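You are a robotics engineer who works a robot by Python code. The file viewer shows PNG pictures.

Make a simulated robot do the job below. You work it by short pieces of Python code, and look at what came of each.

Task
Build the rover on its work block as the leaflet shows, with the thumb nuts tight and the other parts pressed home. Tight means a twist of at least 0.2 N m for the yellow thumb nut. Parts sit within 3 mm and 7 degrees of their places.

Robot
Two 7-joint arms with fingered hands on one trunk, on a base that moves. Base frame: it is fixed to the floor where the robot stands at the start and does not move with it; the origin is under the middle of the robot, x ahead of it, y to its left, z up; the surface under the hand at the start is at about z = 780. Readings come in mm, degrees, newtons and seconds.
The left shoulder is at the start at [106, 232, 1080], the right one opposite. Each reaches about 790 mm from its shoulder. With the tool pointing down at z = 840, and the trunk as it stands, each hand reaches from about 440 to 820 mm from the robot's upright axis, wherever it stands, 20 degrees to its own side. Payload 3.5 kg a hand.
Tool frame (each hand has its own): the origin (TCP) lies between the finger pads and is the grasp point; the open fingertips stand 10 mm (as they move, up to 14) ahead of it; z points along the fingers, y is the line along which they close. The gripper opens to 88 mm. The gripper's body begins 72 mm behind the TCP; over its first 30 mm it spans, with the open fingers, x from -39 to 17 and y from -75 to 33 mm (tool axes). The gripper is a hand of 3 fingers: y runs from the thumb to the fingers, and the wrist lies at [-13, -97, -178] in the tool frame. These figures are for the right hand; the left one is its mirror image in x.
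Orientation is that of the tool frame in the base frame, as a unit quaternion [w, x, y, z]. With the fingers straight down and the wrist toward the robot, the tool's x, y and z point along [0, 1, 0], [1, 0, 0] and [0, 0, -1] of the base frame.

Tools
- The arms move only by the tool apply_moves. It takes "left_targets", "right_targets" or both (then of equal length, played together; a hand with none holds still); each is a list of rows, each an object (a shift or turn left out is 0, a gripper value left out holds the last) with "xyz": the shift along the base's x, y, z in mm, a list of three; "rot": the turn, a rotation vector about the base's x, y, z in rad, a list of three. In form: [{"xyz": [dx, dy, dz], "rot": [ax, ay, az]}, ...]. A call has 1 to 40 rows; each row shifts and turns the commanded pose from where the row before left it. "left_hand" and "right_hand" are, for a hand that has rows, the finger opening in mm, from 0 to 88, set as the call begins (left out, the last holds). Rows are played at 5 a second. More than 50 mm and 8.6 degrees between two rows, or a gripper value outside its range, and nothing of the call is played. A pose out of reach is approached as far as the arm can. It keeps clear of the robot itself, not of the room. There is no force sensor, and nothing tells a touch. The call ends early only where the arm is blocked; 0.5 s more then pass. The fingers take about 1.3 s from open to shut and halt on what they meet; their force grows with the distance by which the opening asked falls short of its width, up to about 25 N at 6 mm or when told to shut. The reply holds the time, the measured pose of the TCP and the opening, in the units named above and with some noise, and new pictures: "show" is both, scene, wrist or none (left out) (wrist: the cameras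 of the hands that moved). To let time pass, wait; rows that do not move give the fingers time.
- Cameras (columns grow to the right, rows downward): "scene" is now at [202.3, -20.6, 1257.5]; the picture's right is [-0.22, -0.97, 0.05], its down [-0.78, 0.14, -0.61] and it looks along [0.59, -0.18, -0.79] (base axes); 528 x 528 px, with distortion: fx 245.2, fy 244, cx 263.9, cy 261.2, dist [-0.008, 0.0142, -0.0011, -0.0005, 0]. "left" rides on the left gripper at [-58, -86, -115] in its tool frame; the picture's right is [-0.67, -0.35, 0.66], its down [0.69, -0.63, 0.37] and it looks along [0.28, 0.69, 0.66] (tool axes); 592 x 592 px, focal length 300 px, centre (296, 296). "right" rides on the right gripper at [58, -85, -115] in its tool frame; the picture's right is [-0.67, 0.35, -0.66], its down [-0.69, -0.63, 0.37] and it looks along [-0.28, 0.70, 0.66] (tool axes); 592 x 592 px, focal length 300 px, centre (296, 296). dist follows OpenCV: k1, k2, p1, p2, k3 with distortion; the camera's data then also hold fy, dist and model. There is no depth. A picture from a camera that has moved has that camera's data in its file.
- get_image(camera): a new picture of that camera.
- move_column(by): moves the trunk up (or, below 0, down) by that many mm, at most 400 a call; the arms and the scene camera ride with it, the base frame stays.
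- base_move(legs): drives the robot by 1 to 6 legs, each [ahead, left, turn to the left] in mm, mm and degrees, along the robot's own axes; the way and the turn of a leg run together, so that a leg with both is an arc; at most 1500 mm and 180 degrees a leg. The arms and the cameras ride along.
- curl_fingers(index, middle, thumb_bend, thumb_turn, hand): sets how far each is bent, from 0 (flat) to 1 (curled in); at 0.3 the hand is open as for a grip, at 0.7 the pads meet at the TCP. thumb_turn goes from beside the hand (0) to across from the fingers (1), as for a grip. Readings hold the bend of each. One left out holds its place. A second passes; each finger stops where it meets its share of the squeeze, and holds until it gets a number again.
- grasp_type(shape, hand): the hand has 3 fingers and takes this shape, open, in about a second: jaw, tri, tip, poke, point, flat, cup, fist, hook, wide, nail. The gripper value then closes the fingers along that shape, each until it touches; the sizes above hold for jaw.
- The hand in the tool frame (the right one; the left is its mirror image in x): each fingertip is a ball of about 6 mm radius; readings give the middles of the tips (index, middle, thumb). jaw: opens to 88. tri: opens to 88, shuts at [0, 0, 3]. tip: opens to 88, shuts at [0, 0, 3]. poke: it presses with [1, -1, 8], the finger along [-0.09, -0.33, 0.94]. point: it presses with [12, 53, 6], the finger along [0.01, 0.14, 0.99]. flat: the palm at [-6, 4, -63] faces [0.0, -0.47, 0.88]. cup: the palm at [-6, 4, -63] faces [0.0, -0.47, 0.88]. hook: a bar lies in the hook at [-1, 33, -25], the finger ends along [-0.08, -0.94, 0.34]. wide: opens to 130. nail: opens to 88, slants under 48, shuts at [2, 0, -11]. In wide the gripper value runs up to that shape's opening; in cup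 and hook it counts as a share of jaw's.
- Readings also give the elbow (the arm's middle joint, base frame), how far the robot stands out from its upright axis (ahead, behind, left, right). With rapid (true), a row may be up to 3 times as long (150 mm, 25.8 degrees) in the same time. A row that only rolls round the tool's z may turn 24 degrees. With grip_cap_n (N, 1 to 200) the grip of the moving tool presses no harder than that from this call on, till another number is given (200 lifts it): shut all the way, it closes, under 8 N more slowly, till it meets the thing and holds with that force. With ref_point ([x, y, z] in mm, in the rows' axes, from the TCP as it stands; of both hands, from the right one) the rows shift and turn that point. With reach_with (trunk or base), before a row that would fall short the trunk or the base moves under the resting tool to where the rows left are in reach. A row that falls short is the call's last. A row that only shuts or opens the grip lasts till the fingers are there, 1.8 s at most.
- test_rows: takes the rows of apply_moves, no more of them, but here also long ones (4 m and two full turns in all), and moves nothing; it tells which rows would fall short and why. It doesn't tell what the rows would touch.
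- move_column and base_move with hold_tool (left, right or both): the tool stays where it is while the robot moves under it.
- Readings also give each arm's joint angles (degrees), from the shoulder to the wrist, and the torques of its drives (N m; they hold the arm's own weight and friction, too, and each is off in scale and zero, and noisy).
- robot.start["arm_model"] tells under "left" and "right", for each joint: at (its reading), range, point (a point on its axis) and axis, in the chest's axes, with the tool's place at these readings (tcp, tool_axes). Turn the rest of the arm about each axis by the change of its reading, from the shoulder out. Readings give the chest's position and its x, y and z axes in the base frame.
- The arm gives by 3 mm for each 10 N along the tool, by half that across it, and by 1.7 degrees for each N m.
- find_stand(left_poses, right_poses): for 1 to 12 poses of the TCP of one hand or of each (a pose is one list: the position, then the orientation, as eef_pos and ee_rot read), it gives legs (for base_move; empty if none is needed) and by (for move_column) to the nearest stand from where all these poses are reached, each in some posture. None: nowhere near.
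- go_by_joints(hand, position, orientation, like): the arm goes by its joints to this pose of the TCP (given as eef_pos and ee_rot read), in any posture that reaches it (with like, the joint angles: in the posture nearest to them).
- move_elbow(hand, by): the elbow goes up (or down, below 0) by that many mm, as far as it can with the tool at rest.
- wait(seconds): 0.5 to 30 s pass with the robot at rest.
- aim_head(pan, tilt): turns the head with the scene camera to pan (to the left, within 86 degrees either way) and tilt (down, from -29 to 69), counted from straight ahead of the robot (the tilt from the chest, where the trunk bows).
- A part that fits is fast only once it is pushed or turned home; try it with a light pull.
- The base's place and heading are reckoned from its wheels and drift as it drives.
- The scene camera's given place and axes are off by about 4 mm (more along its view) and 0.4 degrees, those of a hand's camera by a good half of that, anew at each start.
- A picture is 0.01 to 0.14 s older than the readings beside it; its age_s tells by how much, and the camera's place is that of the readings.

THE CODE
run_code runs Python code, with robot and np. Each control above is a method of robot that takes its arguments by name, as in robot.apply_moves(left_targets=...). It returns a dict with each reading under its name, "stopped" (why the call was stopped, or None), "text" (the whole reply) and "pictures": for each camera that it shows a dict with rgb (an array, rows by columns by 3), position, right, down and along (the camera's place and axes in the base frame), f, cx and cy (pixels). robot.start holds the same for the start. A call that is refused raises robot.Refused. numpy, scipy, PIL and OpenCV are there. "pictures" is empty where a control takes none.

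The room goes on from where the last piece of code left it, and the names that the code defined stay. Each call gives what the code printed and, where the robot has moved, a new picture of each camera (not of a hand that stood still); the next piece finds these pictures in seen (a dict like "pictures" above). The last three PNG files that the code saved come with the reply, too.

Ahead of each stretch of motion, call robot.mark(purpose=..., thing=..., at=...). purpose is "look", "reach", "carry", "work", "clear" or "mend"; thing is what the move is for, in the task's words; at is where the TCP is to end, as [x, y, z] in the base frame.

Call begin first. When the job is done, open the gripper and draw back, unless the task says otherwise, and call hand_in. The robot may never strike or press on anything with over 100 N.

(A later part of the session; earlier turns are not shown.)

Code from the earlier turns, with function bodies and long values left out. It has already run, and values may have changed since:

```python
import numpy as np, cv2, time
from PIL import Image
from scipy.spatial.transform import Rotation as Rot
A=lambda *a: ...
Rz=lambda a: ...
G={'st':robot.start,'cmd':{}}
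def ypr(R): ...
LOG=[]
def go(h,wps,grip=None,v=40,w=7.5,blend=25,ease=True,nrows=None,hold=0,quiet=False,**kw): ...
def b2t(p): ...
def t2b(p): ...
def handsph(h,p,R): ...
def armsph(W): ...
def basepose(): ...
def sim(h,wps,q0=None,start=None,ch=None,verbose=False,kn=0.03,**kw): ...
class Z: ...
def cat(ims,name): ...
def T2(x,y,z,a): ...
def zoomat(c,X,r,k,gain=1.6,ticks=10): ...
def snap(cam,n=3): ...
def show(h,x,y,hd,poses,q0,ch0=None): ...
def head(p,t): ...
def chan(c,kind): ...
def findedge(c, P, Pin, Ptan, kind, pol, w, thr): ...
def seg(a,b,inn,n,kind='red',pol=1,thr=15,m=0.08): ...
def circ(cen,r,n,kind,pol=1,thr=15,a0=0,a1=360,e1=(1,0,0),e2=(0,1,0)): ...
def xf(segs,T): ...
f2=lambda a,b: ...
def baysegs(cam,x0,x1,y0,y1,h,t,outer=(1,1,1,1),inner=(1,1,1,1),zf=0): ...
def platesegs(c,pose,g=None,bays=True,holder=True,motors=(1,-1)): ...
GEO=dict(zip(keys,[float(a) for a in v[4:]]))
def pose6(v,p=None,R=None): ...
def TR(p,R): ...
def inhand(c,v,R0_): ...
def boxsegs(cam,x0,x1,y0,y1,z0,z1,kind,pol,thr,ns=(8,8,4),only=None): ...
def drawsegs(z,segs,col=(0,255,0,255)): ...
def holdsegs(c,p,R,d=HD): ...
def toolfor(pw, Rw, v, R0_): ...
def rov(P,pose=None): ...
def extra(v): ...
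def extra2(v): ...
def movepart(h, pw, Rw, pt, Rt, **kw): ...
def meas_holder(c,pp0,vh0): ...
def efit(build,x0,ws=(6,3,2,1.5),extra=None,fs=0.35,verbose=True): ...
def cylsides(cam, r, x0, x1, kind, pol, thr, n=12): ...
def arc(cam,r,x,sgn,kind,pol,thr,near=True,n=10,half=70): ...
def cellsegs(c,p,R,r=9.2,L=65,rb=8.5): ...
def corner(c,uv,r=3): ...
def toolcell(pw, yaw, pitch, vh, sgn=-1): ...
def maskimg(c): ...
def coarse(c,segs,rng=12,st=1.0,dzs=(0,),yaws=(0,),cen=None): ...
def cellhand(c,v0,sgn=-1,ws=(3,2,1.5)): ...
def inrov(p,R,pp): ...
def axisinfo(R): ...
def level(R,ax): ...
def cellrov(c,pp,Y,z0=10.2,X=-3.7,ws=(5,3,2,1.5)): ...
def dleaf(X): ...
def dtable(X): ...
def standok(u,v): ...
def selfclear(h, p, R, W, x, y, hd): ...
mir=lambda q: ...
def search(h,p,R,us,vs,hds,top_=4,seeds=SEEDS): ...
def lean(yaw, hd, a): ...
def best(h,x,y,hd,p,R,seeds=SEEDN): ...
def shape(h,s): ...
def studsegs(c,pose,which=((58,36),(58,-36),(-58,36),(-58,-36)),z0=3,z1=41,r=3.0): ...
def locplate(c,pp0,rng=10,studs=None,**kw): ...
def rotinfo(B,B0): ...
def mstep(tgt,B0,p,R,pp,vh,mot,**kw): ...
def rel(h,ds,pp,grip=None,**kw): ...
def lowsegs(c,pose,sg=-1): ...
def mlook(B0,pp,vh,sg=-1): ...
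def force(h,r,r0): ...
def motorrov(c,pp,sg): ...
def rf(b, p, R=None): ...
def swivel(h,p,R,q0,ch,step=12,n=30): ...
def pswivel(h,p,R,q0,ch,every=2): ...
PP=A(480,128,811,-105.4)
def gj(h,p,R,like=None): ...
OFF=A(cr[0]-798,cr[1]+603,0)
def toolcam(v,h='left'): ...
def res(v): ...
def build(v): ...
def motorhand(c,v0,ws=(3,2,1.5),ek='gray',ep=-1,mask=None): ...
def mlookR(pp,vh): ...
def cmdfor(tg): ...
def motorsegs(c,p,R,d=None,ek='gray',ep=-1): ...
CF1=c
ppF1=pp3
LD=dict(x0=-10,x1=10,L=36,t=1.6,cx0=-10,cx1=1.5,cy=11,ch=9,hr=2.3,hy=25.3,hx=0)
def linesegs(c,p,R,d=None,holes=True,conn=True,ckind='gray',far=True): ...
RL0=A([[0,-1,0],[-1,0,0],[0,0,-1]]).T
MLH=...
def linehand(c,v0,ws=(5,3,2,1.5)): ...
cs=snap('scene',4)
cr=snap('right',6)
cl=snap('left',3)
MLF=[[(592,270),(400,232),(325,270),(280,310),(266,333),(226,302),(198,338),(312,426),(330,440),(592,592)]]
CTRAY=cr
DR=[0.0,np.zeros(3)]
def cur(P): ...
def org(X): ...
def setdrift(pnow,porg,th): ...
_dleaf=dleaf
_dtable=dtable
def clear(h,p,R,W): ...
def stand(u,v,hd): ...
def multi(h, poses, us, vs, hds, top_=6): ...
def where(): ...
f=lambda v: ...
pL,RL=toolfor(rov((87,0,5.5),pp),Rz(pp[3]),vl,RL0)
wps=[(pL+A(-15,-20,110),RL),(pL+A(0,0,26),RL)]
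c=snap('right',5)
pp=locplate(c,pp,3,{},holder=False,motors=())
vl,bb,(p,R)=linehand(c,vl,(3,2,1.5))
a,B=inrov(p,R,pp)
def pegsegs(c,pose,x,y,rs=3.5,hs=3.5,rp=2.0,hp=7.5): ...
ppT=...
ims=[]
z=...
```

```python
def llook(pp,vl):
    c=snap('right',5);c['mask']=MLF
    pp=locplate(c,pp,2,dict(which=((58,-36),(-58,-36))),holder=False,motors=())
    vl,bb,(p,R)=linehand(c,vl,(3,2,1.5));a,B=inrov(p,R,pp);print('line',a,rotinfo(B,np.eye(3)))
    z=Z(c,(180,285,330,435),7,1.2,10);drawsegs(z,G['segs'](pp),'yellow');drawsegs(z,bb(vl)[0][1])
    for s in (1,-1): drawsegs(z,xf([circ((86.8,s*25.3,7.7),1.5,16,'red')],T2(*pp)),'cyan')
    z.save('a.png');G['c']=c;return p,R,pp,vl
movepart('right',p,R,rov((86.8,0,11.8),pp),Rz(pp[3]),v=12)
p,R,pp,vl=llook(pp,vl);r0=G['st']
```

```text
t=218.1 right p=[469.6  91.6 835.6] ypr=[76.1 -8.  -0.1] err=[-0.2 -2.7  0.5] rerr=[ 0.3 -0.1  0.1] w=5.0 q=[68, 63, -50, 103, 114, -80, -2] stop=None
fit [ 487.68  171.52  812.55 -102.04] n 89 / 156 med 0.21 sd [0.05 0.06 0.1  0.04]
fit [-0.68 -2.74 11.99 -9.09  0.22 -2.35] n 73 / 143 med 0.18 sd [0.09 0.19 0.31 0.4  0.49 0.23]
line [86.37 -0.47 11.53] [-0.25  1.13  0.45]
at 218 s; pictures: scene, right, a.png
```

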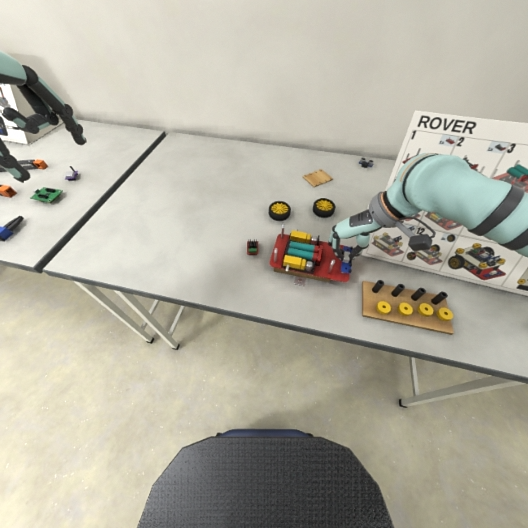

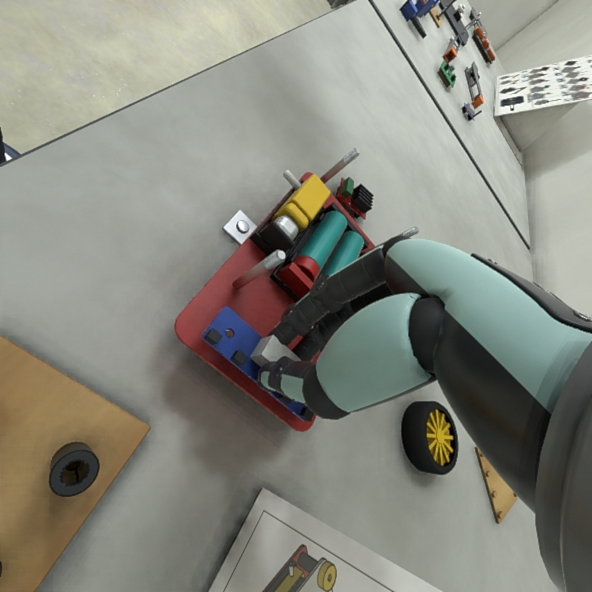

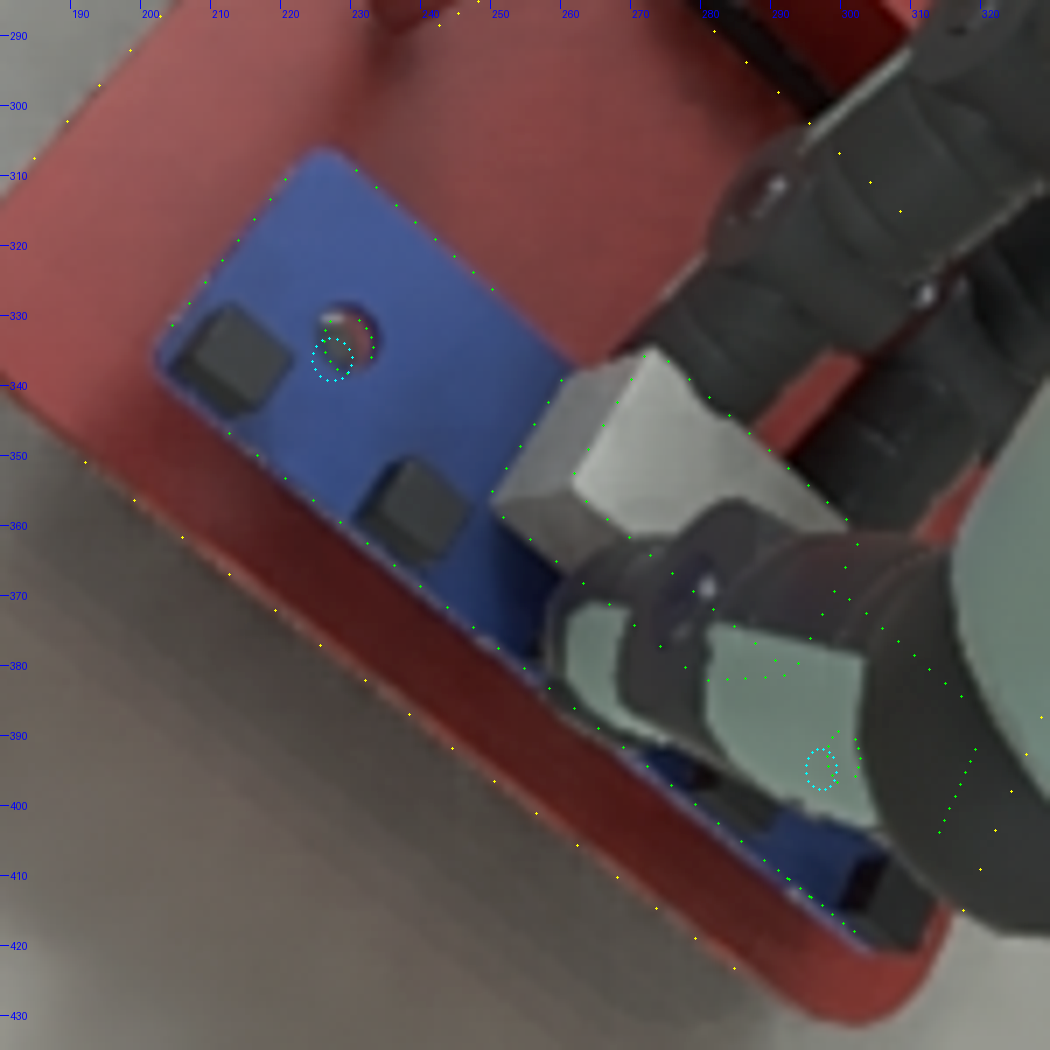

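```python
rel('right',[(0.3,0.3,-1.5),(0.3,0.3,-4),(0.3,0.3,-6.4)],pp)
print(force('right',G['st'],r0))
p,R,pp,vl_=llook(pp,vl)
```

```text
t=218.9 right p=[469.9  93.2 829.8] ypr=[76.1 -7.9 -0.2] err=[-0.1 -0.7  1.1] rerr=[ 0.3 -0.2  0.1] w=5.0 q=[68, 63, -50, 103, 113, -79, -2] stop=None
[-0.8 -0.4 -1.3]
fit [ 487.86  172.3   812.83 -102.03] n 86 / 156 med 0.2 sd [0.05 0.06 0.11 0.04]
fit [-0.67 -2.91 11.66 -9.93 -0.41 -2.28] n 74 / 143 med 0.16 sd [0.08 0.19 0.31 0.46 0.48 0.22]
line [85.62 -0.53  5.81] [0.44 2.02 0.43]
at 219 s; pictures: scene, right, a.png
```

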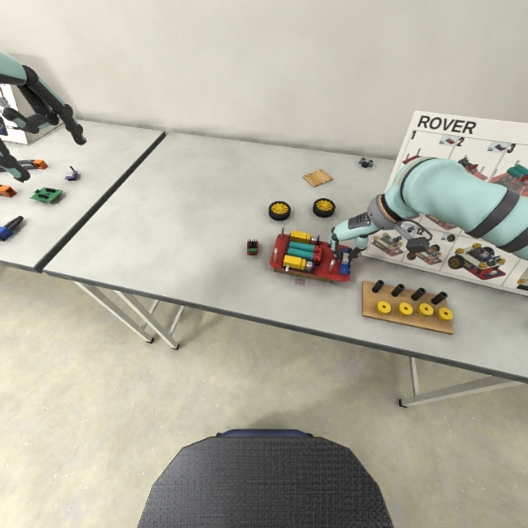

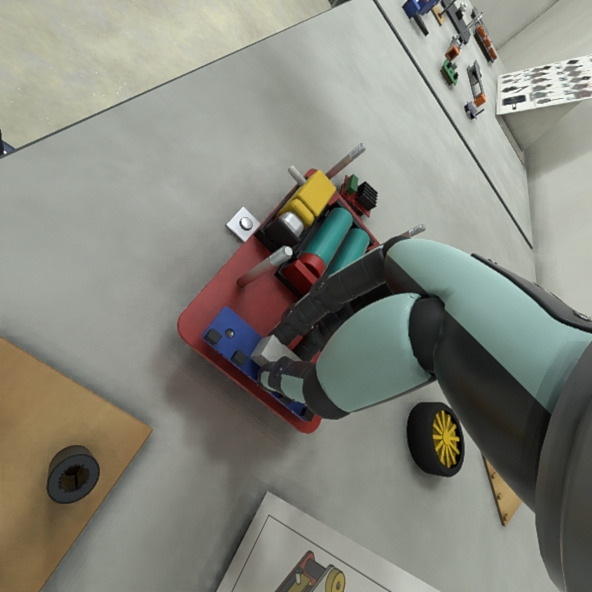

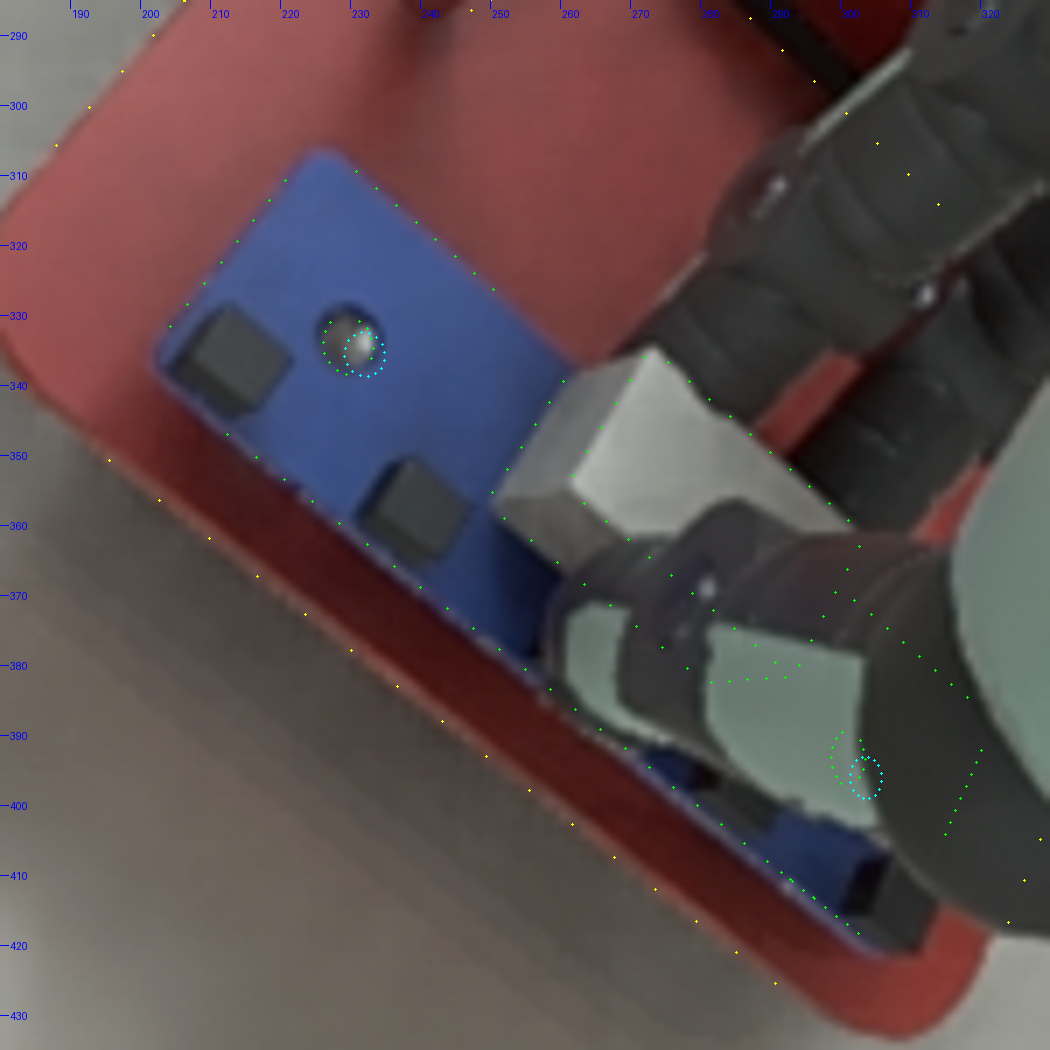

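```python
robot.mark(purpose='work',thing='line sensor',at=[470,93,826])
rel('right',[(0.2,0,-2),(0.2,0,-4),(0.2,0,-6),(0.2,0,-6)],pp)
print(force('right',G['st'],r0))
p,R,pp,vl_=llook(pp,vl_)
```

```text
t=219.8 right p=[468.6  92.9 827.5] ypr=[76.2 -8.  -0.1] err=[-1.4 -0.8  4.8] rerr=[ 0.3 -0.1  0.3] w=5.3 q=[68, 62, -50, 102, 113, -79, -3] stop=None
[  3.2   1.6 -11. ]
fit [ 485.65  170.18  817.49 -102.15] n 68 / 156 med 0.2 sd [0.06 0.09 0.21 0.04]
fit [ -0.54  -3.05  11.46 -10.36   0.27  -2.45] n 76 / 143 med 0.13 sd [0.08 0.19 0.31 0.4  0.51 0.23]
line [83.75  0.02 -0.92] [-0.28  2.4   0.79]
at 220 s; pictures: scene, a.png
```

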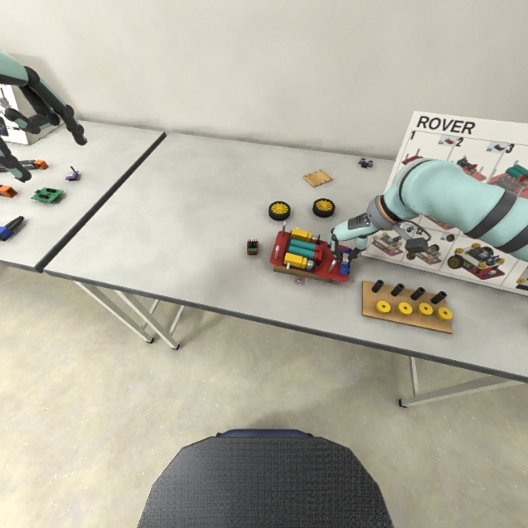

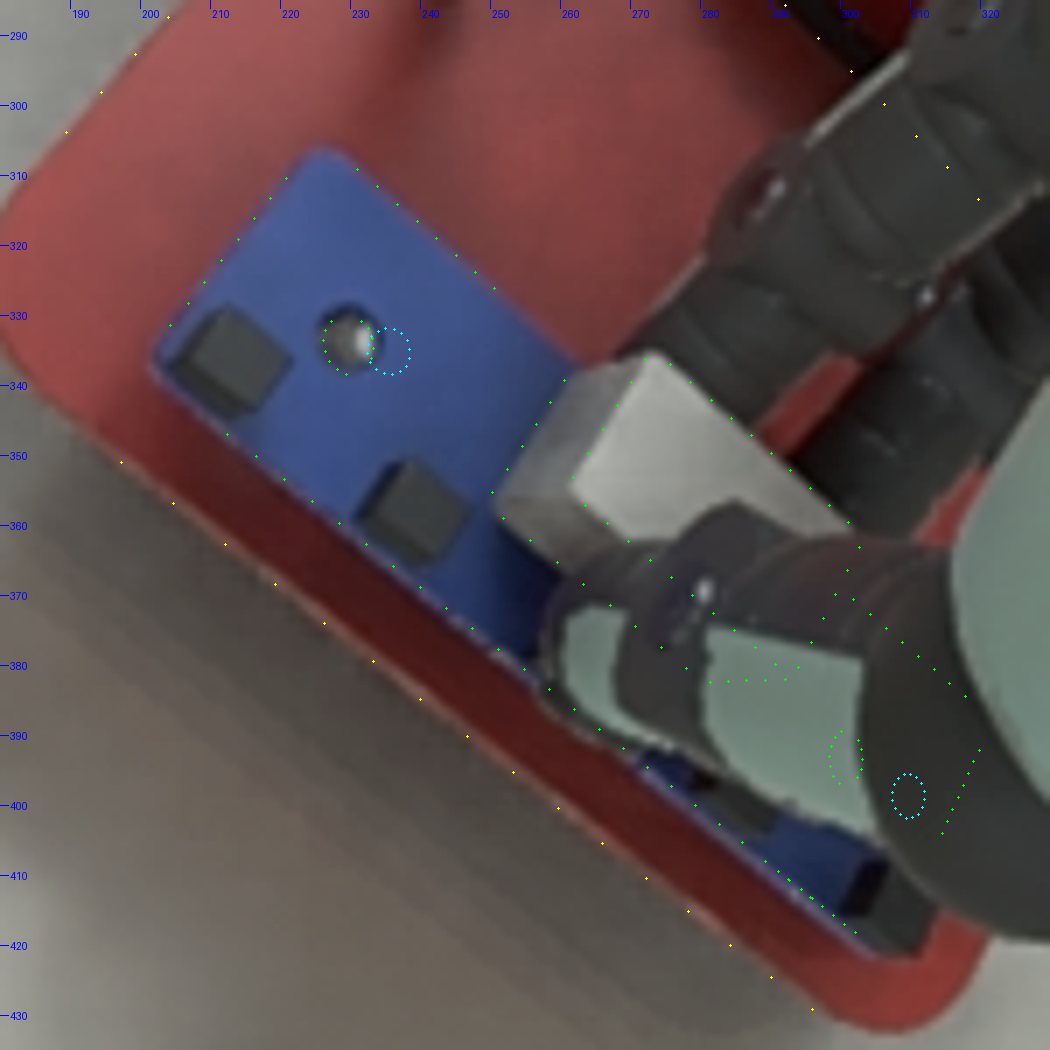

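```python
cs2=snap('scene',6);cl2=snap('left',5)
cat([Z(k,(255,210,375,300),6,1.1,20).im for k in (cs,cs2)],'a.png')
cat([Z(k,(452,70,592,230),5,1.1,20).im for k in (cl,cl2)],'b.png')
Image.fromarray(G['c']['rgb'].astype(np.uint8)).save('c.png')
```

```text
at 220 s; pictures: a.png, b.png, c.png
```

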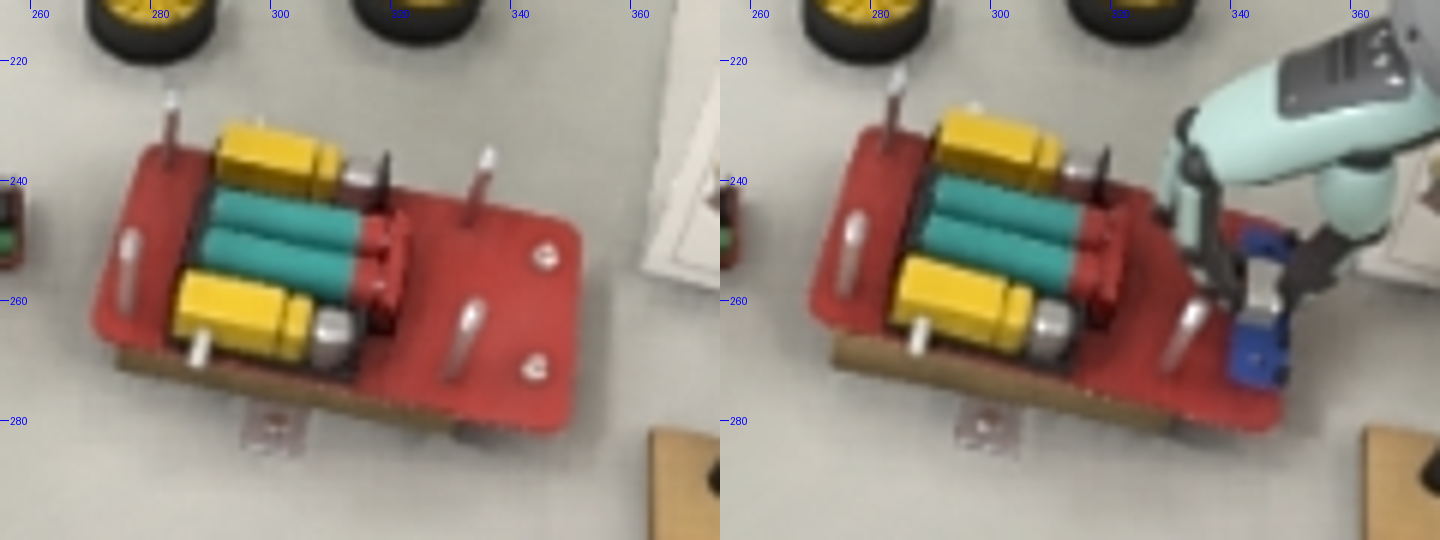

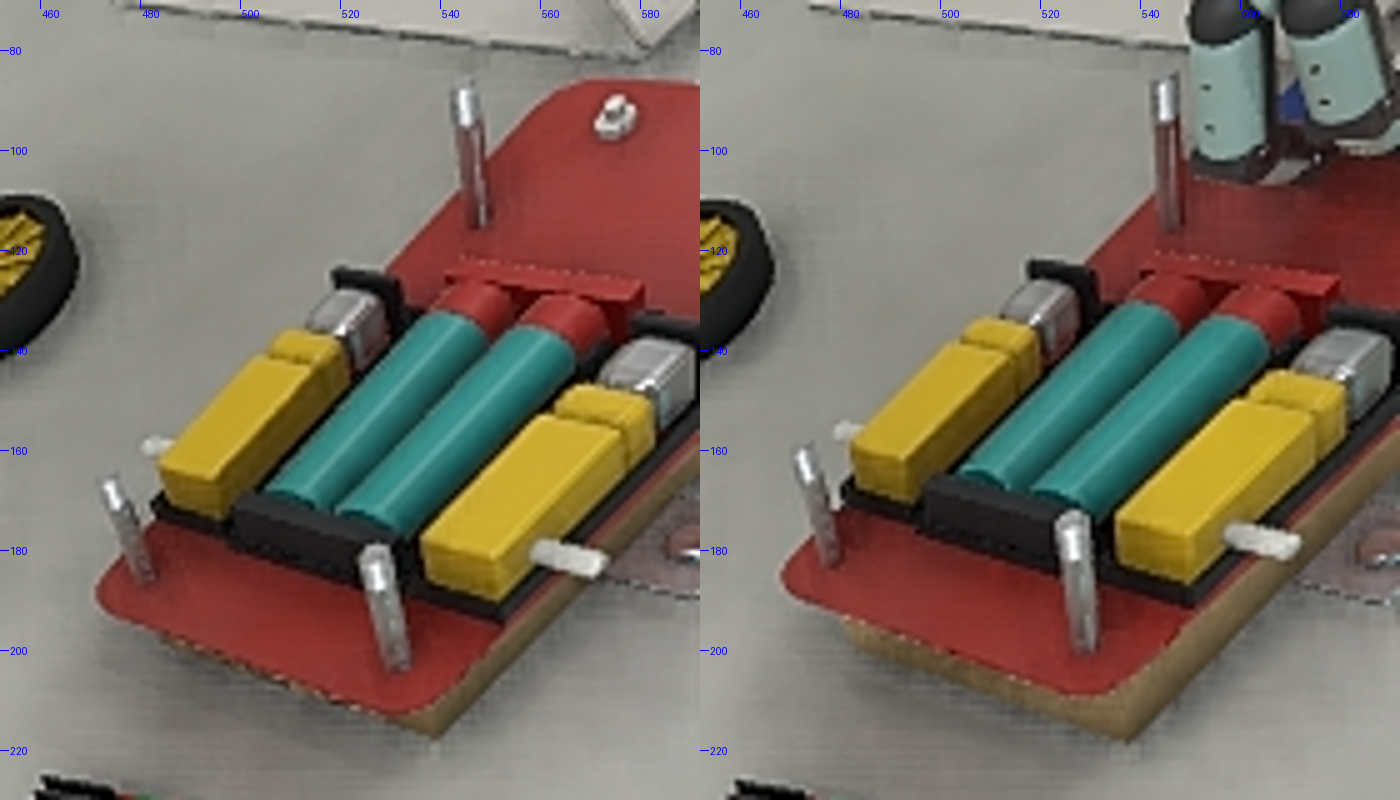

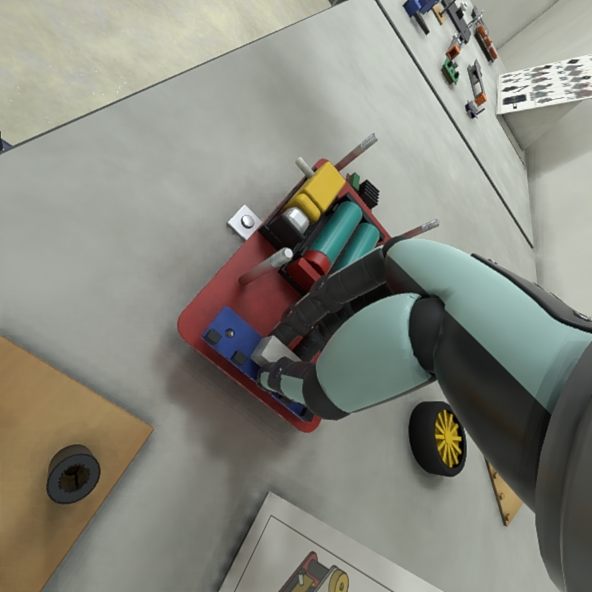

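```python
rel('right',[(0,0,k) for k in (1,2,3,4,5,5.6)],pp)
print(force('right',G['st'],r0))
pp=A(487.8,172.3,812.8,-102.03)
p,R,pp,vl_=llook(pp,vl_);c1=G['c']
rel('right',[(0,0,k) for k in (1.5,3)],pp)
print(force('right',G['st'],r0))
p,R,ppb,vl_=llook(pp,vl_)
cs3=snap('scene',6)
cat([Z(k,(255,210,375,300),6,1.1,20).im for k in (cs,cs3)],'b.png')
cat([Z(k,(160,230,330,440),4,1.1,20).im for k in (c1,G['c'])],'c.png')
```

```text
t=221.3 right p=[469.9  92.9 828.9] ypr=[76.  -8.  -0.1] err=[-0.1 -0.8  0.6] rerr=[ 0.3 -0.1  0.1] w=5.2 q=[68, 62, -50, 102, 113, -79, -3] stop=None
[ 1.1 -1.2 -2.4]
fit [ 487.23  172.05  812.94 -102.03] n 91 / 156 med 0.21 sd [0.05 0.06 0.1  0.04]
fit [-1.59 -2.45 11.51 -8.61 -3.17  0.37] n 69 / 143 med 0.21 sd [0.09 0.23 0.36 0.37 0.48 0.22]
line [85.07  1.02  4.94] [ 3.3   0.57 -2.1 ]
t=222.2 right p=[471.3  92.3 831.4] ypr=[76.1 -7.8 -0.1] err=[ 1.3 -1.4  0.1] rerr=[ 0.4 -0.1  0.2] w=4.8 q=[68, 63, -50, 102, 114, -80, -2] stop=None
[-0.3 -1.   0.7]
fit [ 488.4   172.87  813.02 -101.92] n 88 / 156 med 0.21 sd [0.05 0.06 0.1  0.04]
fit [-1.52 -2.63 10.95 -7.43 -1.62  1.47] n 60 / 143 med 0.08 sd [0.1  0.23 0.37 0.39 0.49 0.25]
line [86.54  1.29  7.91] [ 1.82 -0.45 -3.31]
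at 222 s; pictures: scene, right, a.png, b.png, c.png
```

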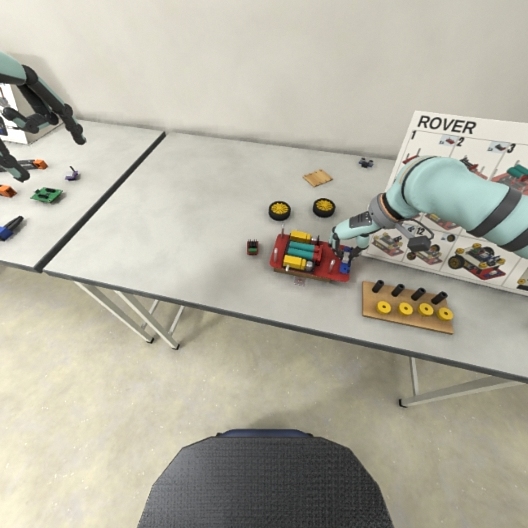

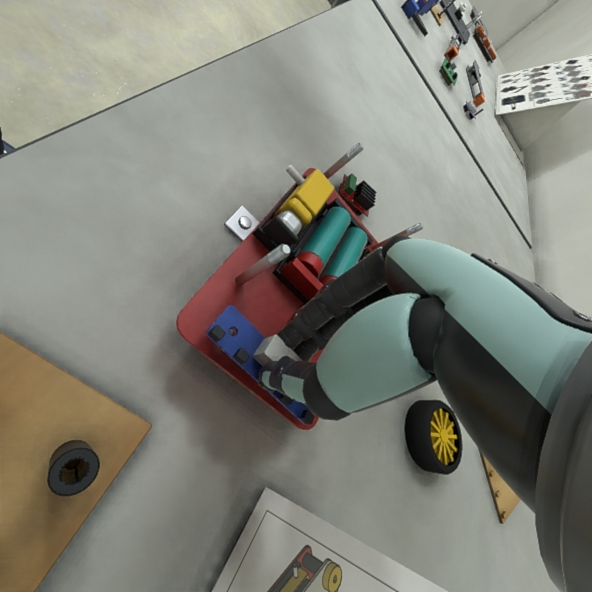

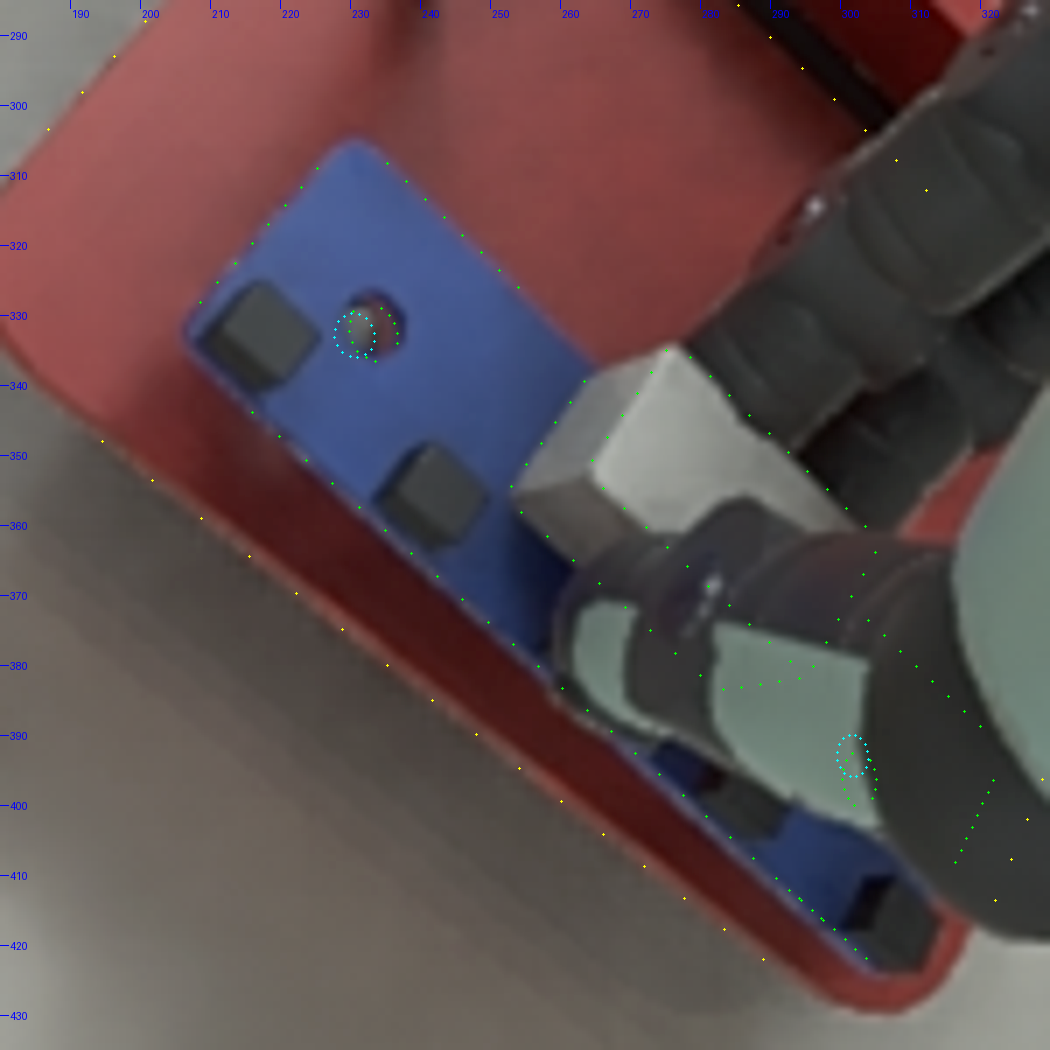

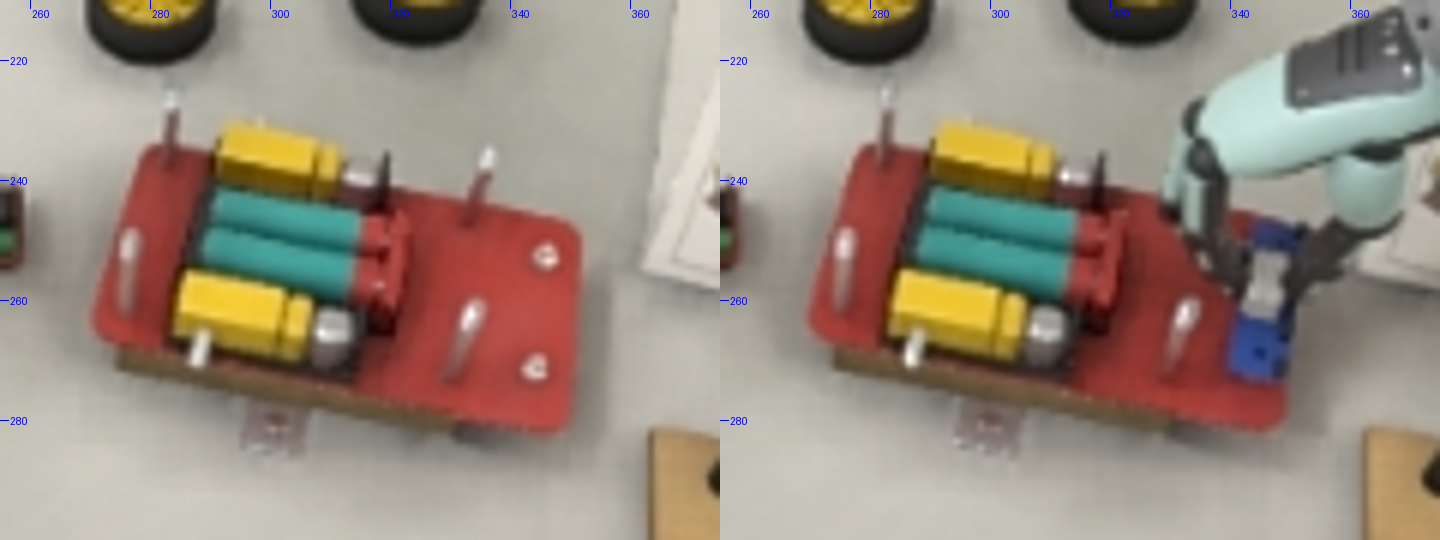

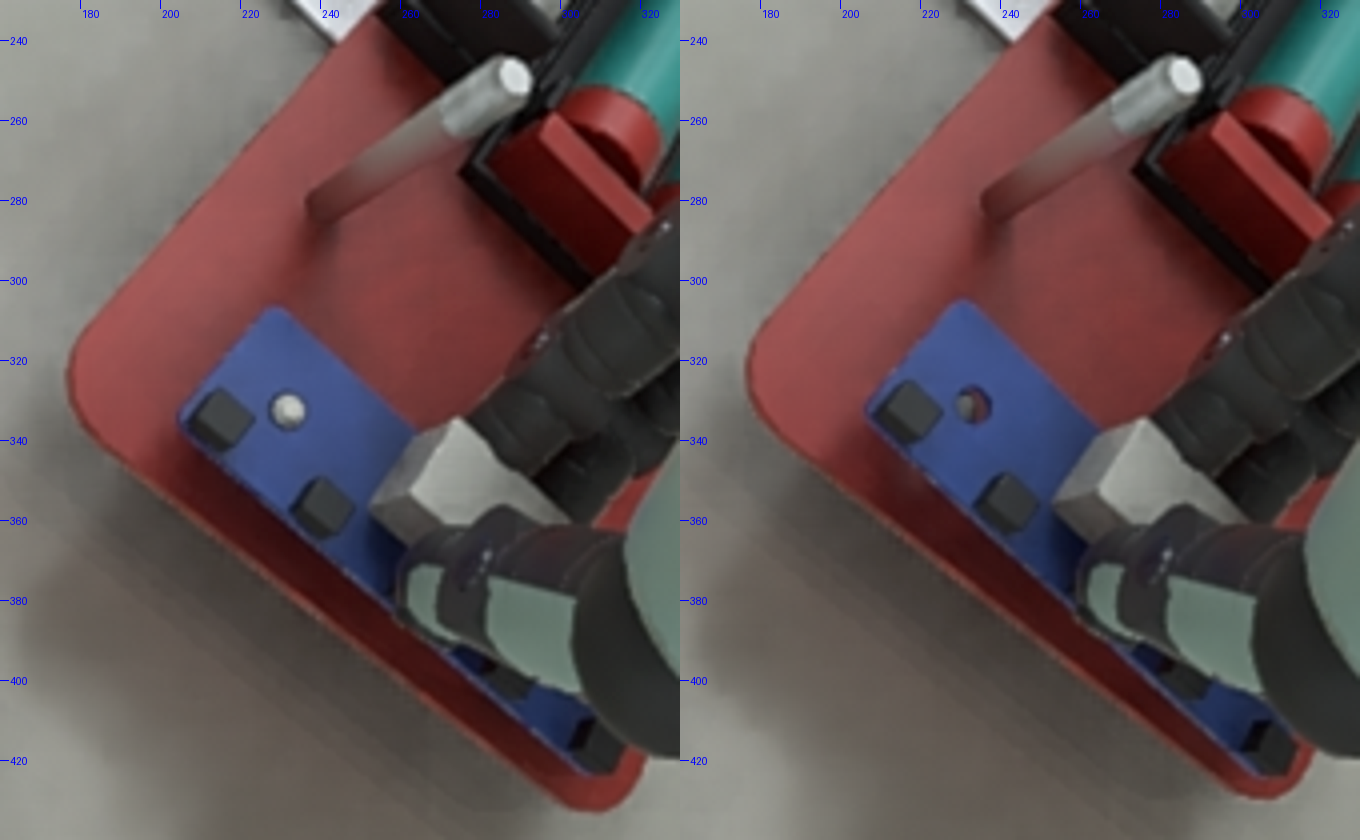

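```python
ims=[]
for k in (c1,G['c']):
    z=Z(k,(198,298,262,362),11,1.0,10);ims.append(z.im)
cat(ims,'a.png')
print(G['st']['right_fingertips'],LOG[-2]['right_fingertips'],LOG[-3]['right_fingertips'],LOG[-4]['right_fingertips'],LOG[-5]['right_fingertips'])
print([r['right_bend'] for r in LOG[-5:]])
cs3=snap('scene',10);Z(cs3,(325,238,365,288),18,1.0,10).save('b.png')
```

```text
[[2.2, 7.1, 2.9], [-9.2, 8.8, 3.2], [0.1, -11.6, 2.3]] [[2.2, 7.1, 2.9], [-7.7, 6.8, 2.8], [0.1, -11.6, 2.3]] [[5.9, 6.5, 3.0], [-9.2, 7.0, 3.0], [0.4, -13.6, 2.1]] [[5.9, 6.5, 3.0], [-9.2, 7.0, 3.0], [0.4, -11.7, 1.8]] [[5.9, 6.5, 3.0], [-9.2, 7.0, 3.0], [0.4, -11.7, 1.8]]
[[0.7, 0.7, 0.64, 1.0], [0.7, 0.7, 0.64, 1.0], [0.7, 0.7, 0.64, 1.0], [0.69, 0.69, 0.64, 1.0], [0.69, 0.69, 0.64, 1.0]]
at 222 s; pictures: a.png, b.png
```

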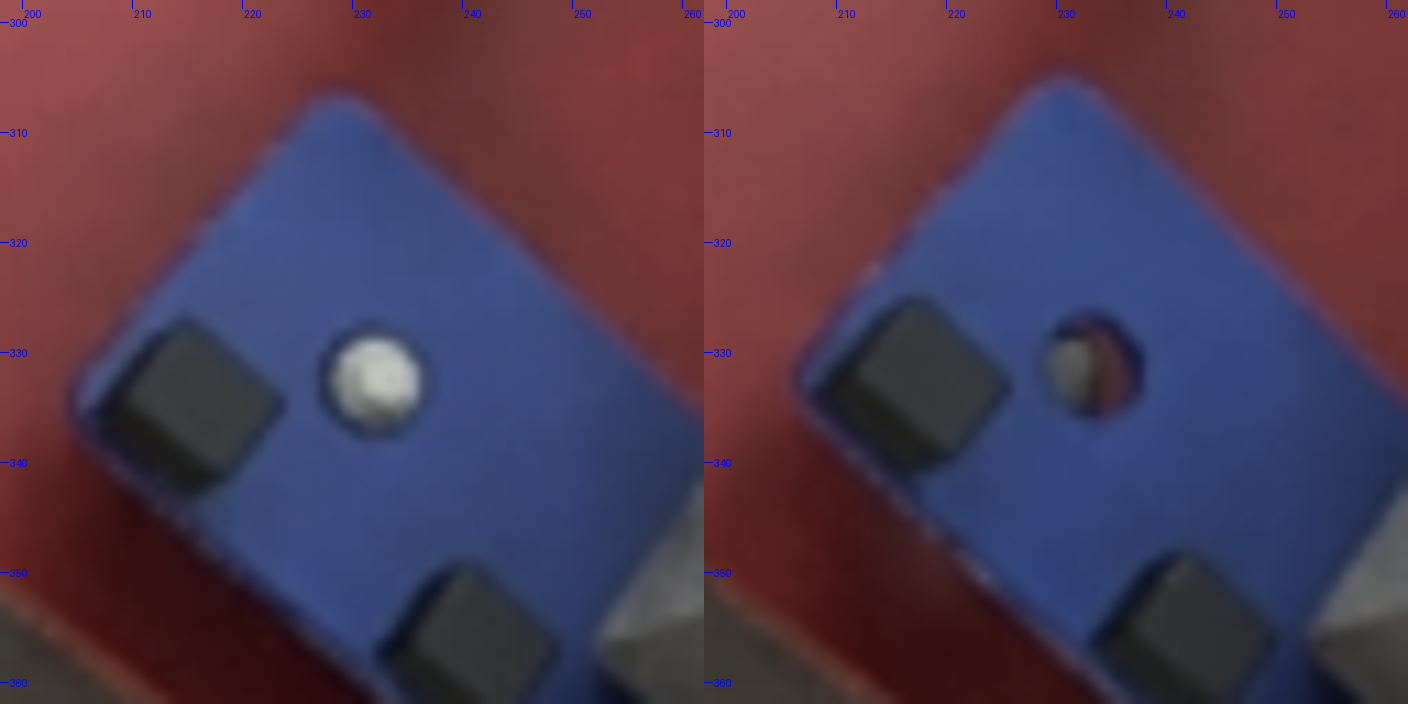

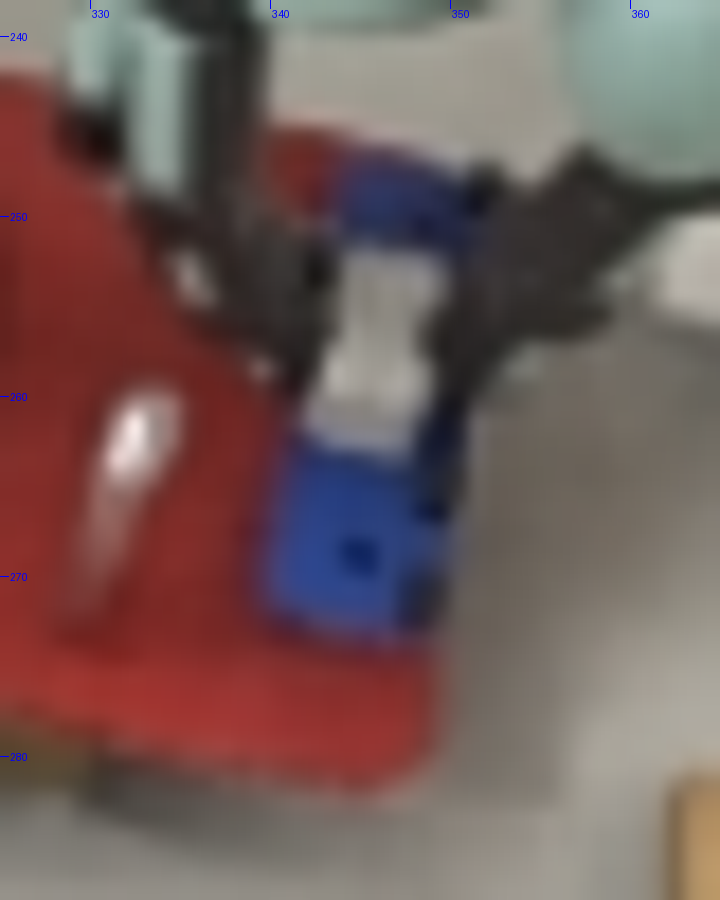

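```python
cR=snap('right',8);cR['mask']=MLF;cS=snap('scene',12);cL=snap('left',6)
ppR=locplate(cR,pp,2,dict(which=((58,-36),(-58,-36))),holder=False,motors=())
cS['mask']=[[(322,200),(326,246),(341,262),(338,276),(352,279),(356,255),(400,220),(400,150)]]
ppS=efit(lambda v:[(cS,platesegs(cS,v,holder=False,motors=()))],A(487,166,811,-102.3),ws=(4,3,2,1.5),extra=lambda v:np.r_[(v[2]-811)*3])
cS2=dict(cS);cS2['mask']=[];cR2=dict(cR);cR2['mask']=MLH
def scsegs(p,R):
    d=LD;t=d['t']
    S=[seg((d['x0']+2,-d['L'],-t),(d['x1']-6,-d['L'],-t),(0,1,0),6,'blue',1,8),seg((d['x0'],-d['L']+2,0),(d['x0'],-d['cy']-3,0),(1,0,0),8,'blue',1,8),
       seg((d['x0']+2,d['L'],0),(d['x1']-7,d['L'],0),(0,-1,0),5,'blue',1,6),seg((d['x0'],d['cy']+12,0),(d['x0'],d['L']-3,0),(1,0,0),4,'blue',1,6),
       seg((d['cx0']+2,d['cy'],d['ch']),(d['cx1']-2,d['cy'],d['ch']),(0,-1,0),4,'gray',1,10),seg((d['cx0']+2,-d['cy'],0),(d['cx1']-2,-d['cy'],0),(0,0,1),4,'gray',1,10)]
    return xf(S,TR(p,R))
def lp(v,q_): return rov(v[:3],q_),Rz(q_[3])@Rot.from_rotvec(np.radians(v[3:6])).as_matrix()
def bj(v):
    p,R=lp(v,ppR);d=LD
    return [(cR2,linesegs(cR2,p,R)+xf([seg((d['x1'],24,-d['t']),(d['x1'],34,-d['t']),(-1,0,0),8,'gray',-1,10)],TR(p,R))),(cS2,scsegs(*lp(v,ppS))*3)]
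v1=efit(lambda v:bj(v)[:1],A(86.5,1.3,8,1.8,-0.4,-3.3),ws=(3,2,1.5))
v2=efit(bj,v1,ws=(2,1.5))
z=Z(cS,(262,215,365,290),11,1.0,10);drawsegs(z,bj(v2)[1][1]);drawsegs(z,platesegs(cS,ppS,holder=False,motors=()),'yellow');z.save('a.png')
z=Z(cR,(190,290,330,435),7,1.2,10);drawsegs(z,bj(v2)[0][1]);z.save('b.png')
```

```text
fit [ 488.42  172.88  813.02 -101.92] n 89 / 156 med 0.19 sd [0.05 0.06 0.1  0.04]
fit [ 489.99  170.98  811.02 -102.93] n 55 / 108 med 0.22 sd [0.26 0.18 0.1  0.22]
fit [86.62  1.23  8.03  1.77 -0.49 -3.25] n 61 / 143 med 0.07 sd [0.18 0.11 0.41 0.49 0.38 0.21]
fit [88.03  0.41 11.04  0.3  -0.63 -2.14] n 101 / 236 med 0.23 sd [0.14 0.11 0.29 0.39 0.39 0.2 ]
at 222 s; pictures: a.png, b.png
```

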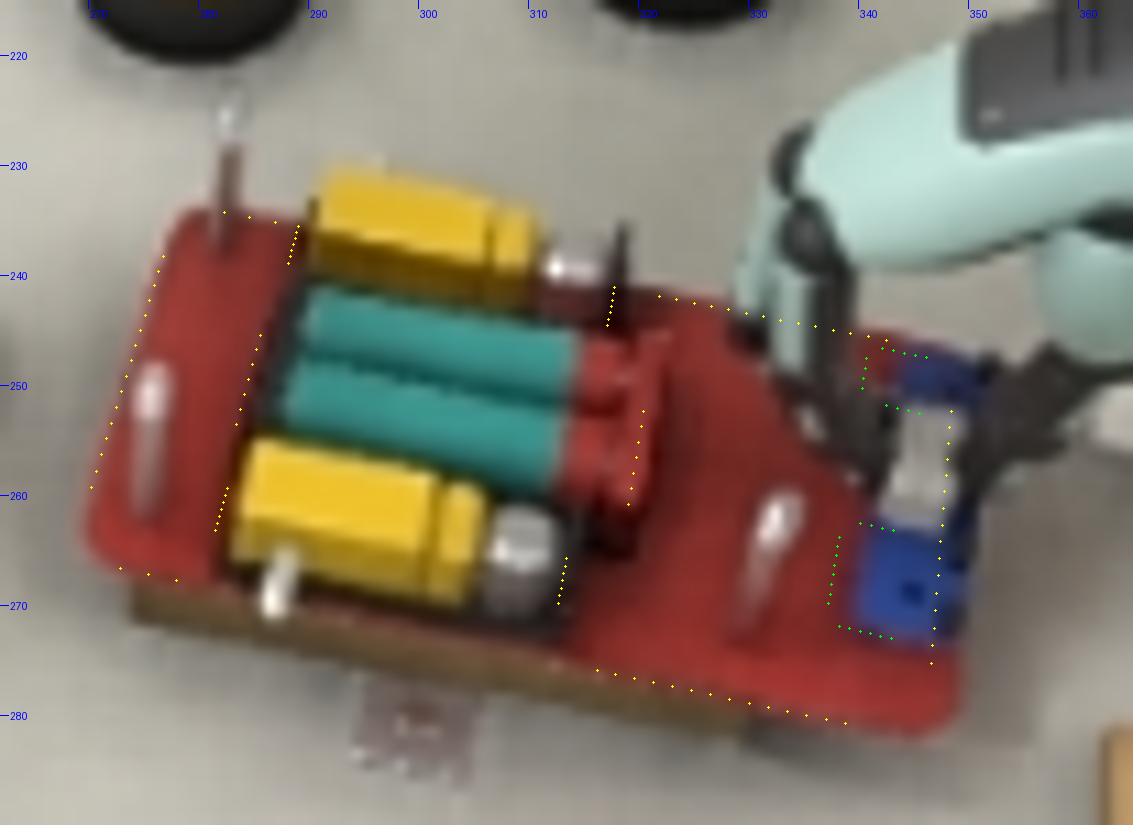

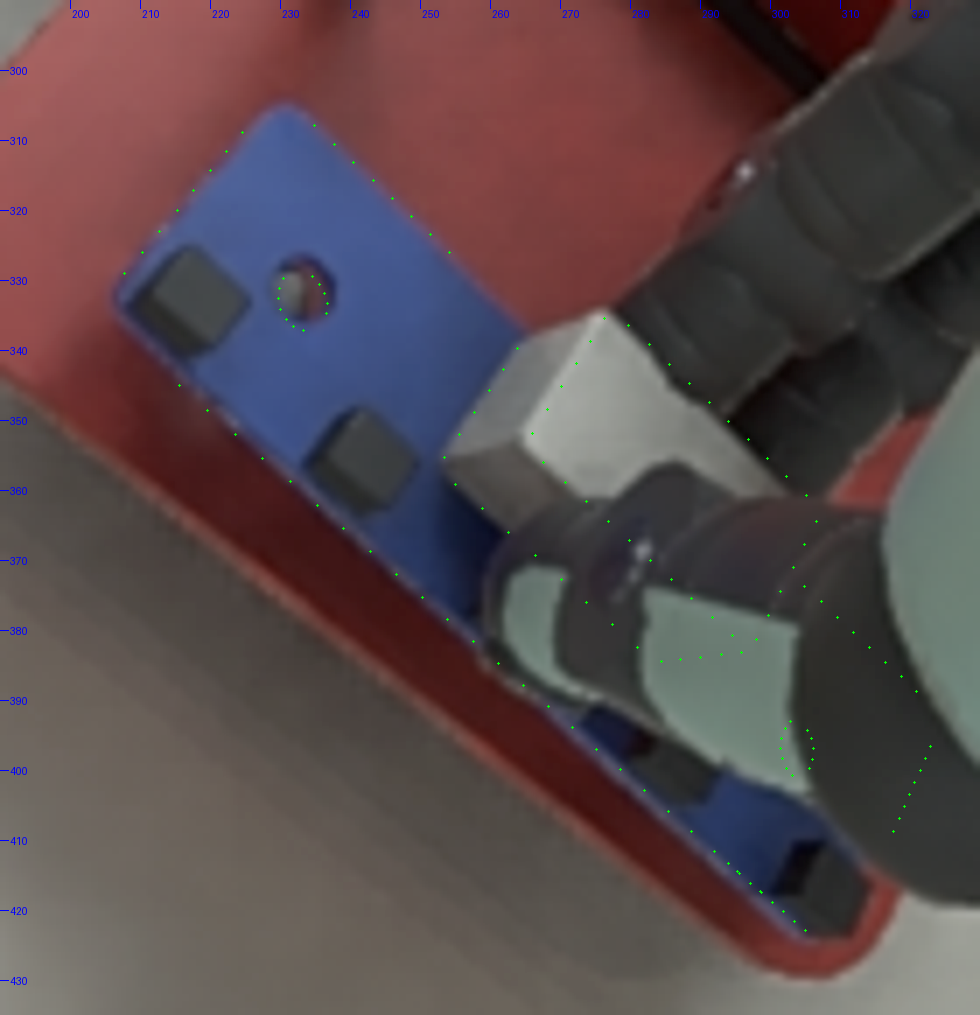

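```python
def outl(c,v):
    g=GEO;S=platesegs(c,v,bays=False)
    a=np.linspace(10,80,5)
    S+=xf([circ((g['x1']-8,-g['pw']+8,-1.5),8,6,'red',1,12,-90,0)],T2(*v))
    return S
cs['mask']=[]
q0=efit(lambda v:[(cs,platesegs(cs,v,bays=False))],A(482,170,820,-102.3),ws=(4,3,2,1.5));print(GEO)
cS['mask']=[[(322,200),(326,246),(341,262),(338,274),(352,274),(356,255),(400,220),(400,150)]]
ppS=efit(lambda v:[(cS,outl(cS,v))],q0,ws=(3,2,1.5),extra=lambda v:np.r_[(v[2]-q0[2])*1,(v[3]-q0[3])*2])
v2=efit(bj,A(88,0.4,11,0.3,-0.6,-2.1),ws=(3,2,1.5))
z=Z(cS,(262,215,365,290),11,1.0,10);drawsegs(z,bj(v2)[1][1]);drawsegs(z,outl(cS,ppS),'yellow');z.save('a.png')
```

```text
fit [ 479.06  171.36  825.94 -102.99] n 65 / 66 med 0.06 sd [0.48 0.2  0.6  0.19]
{'x0': -69.8204430339885, 'x1': 99.52788533663323, 'pw': 48.73454508581265, 'hx0': -42.293390432639384, 'hx1': 34.94183948901703, 'hw': 22.04939086492828, 'hh': 4.503550742049483, 'ht': 1.8557381182214234, 'mx0': -40.241582464208996, 'mx1': 24.370683663000055, 'my0': 26.856153955228944, 'my1': 46.413775821544014, 'mh': 7.476455854222657, 'mt': 1.981601740247986}
fit [ 479.61  171.58  825.84 -102.94] n 44 / 72 med 0.08 sd [0.27 0.19 0.29 0.12]
fit [87.83  0.29 10.48 -1.62 -0.74 -1.37] n 145 / 236 med 0.11 sd [0.07 0.07 0.16 0.3  0.43 0.14]
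at 222 s; pictures: a.png
```

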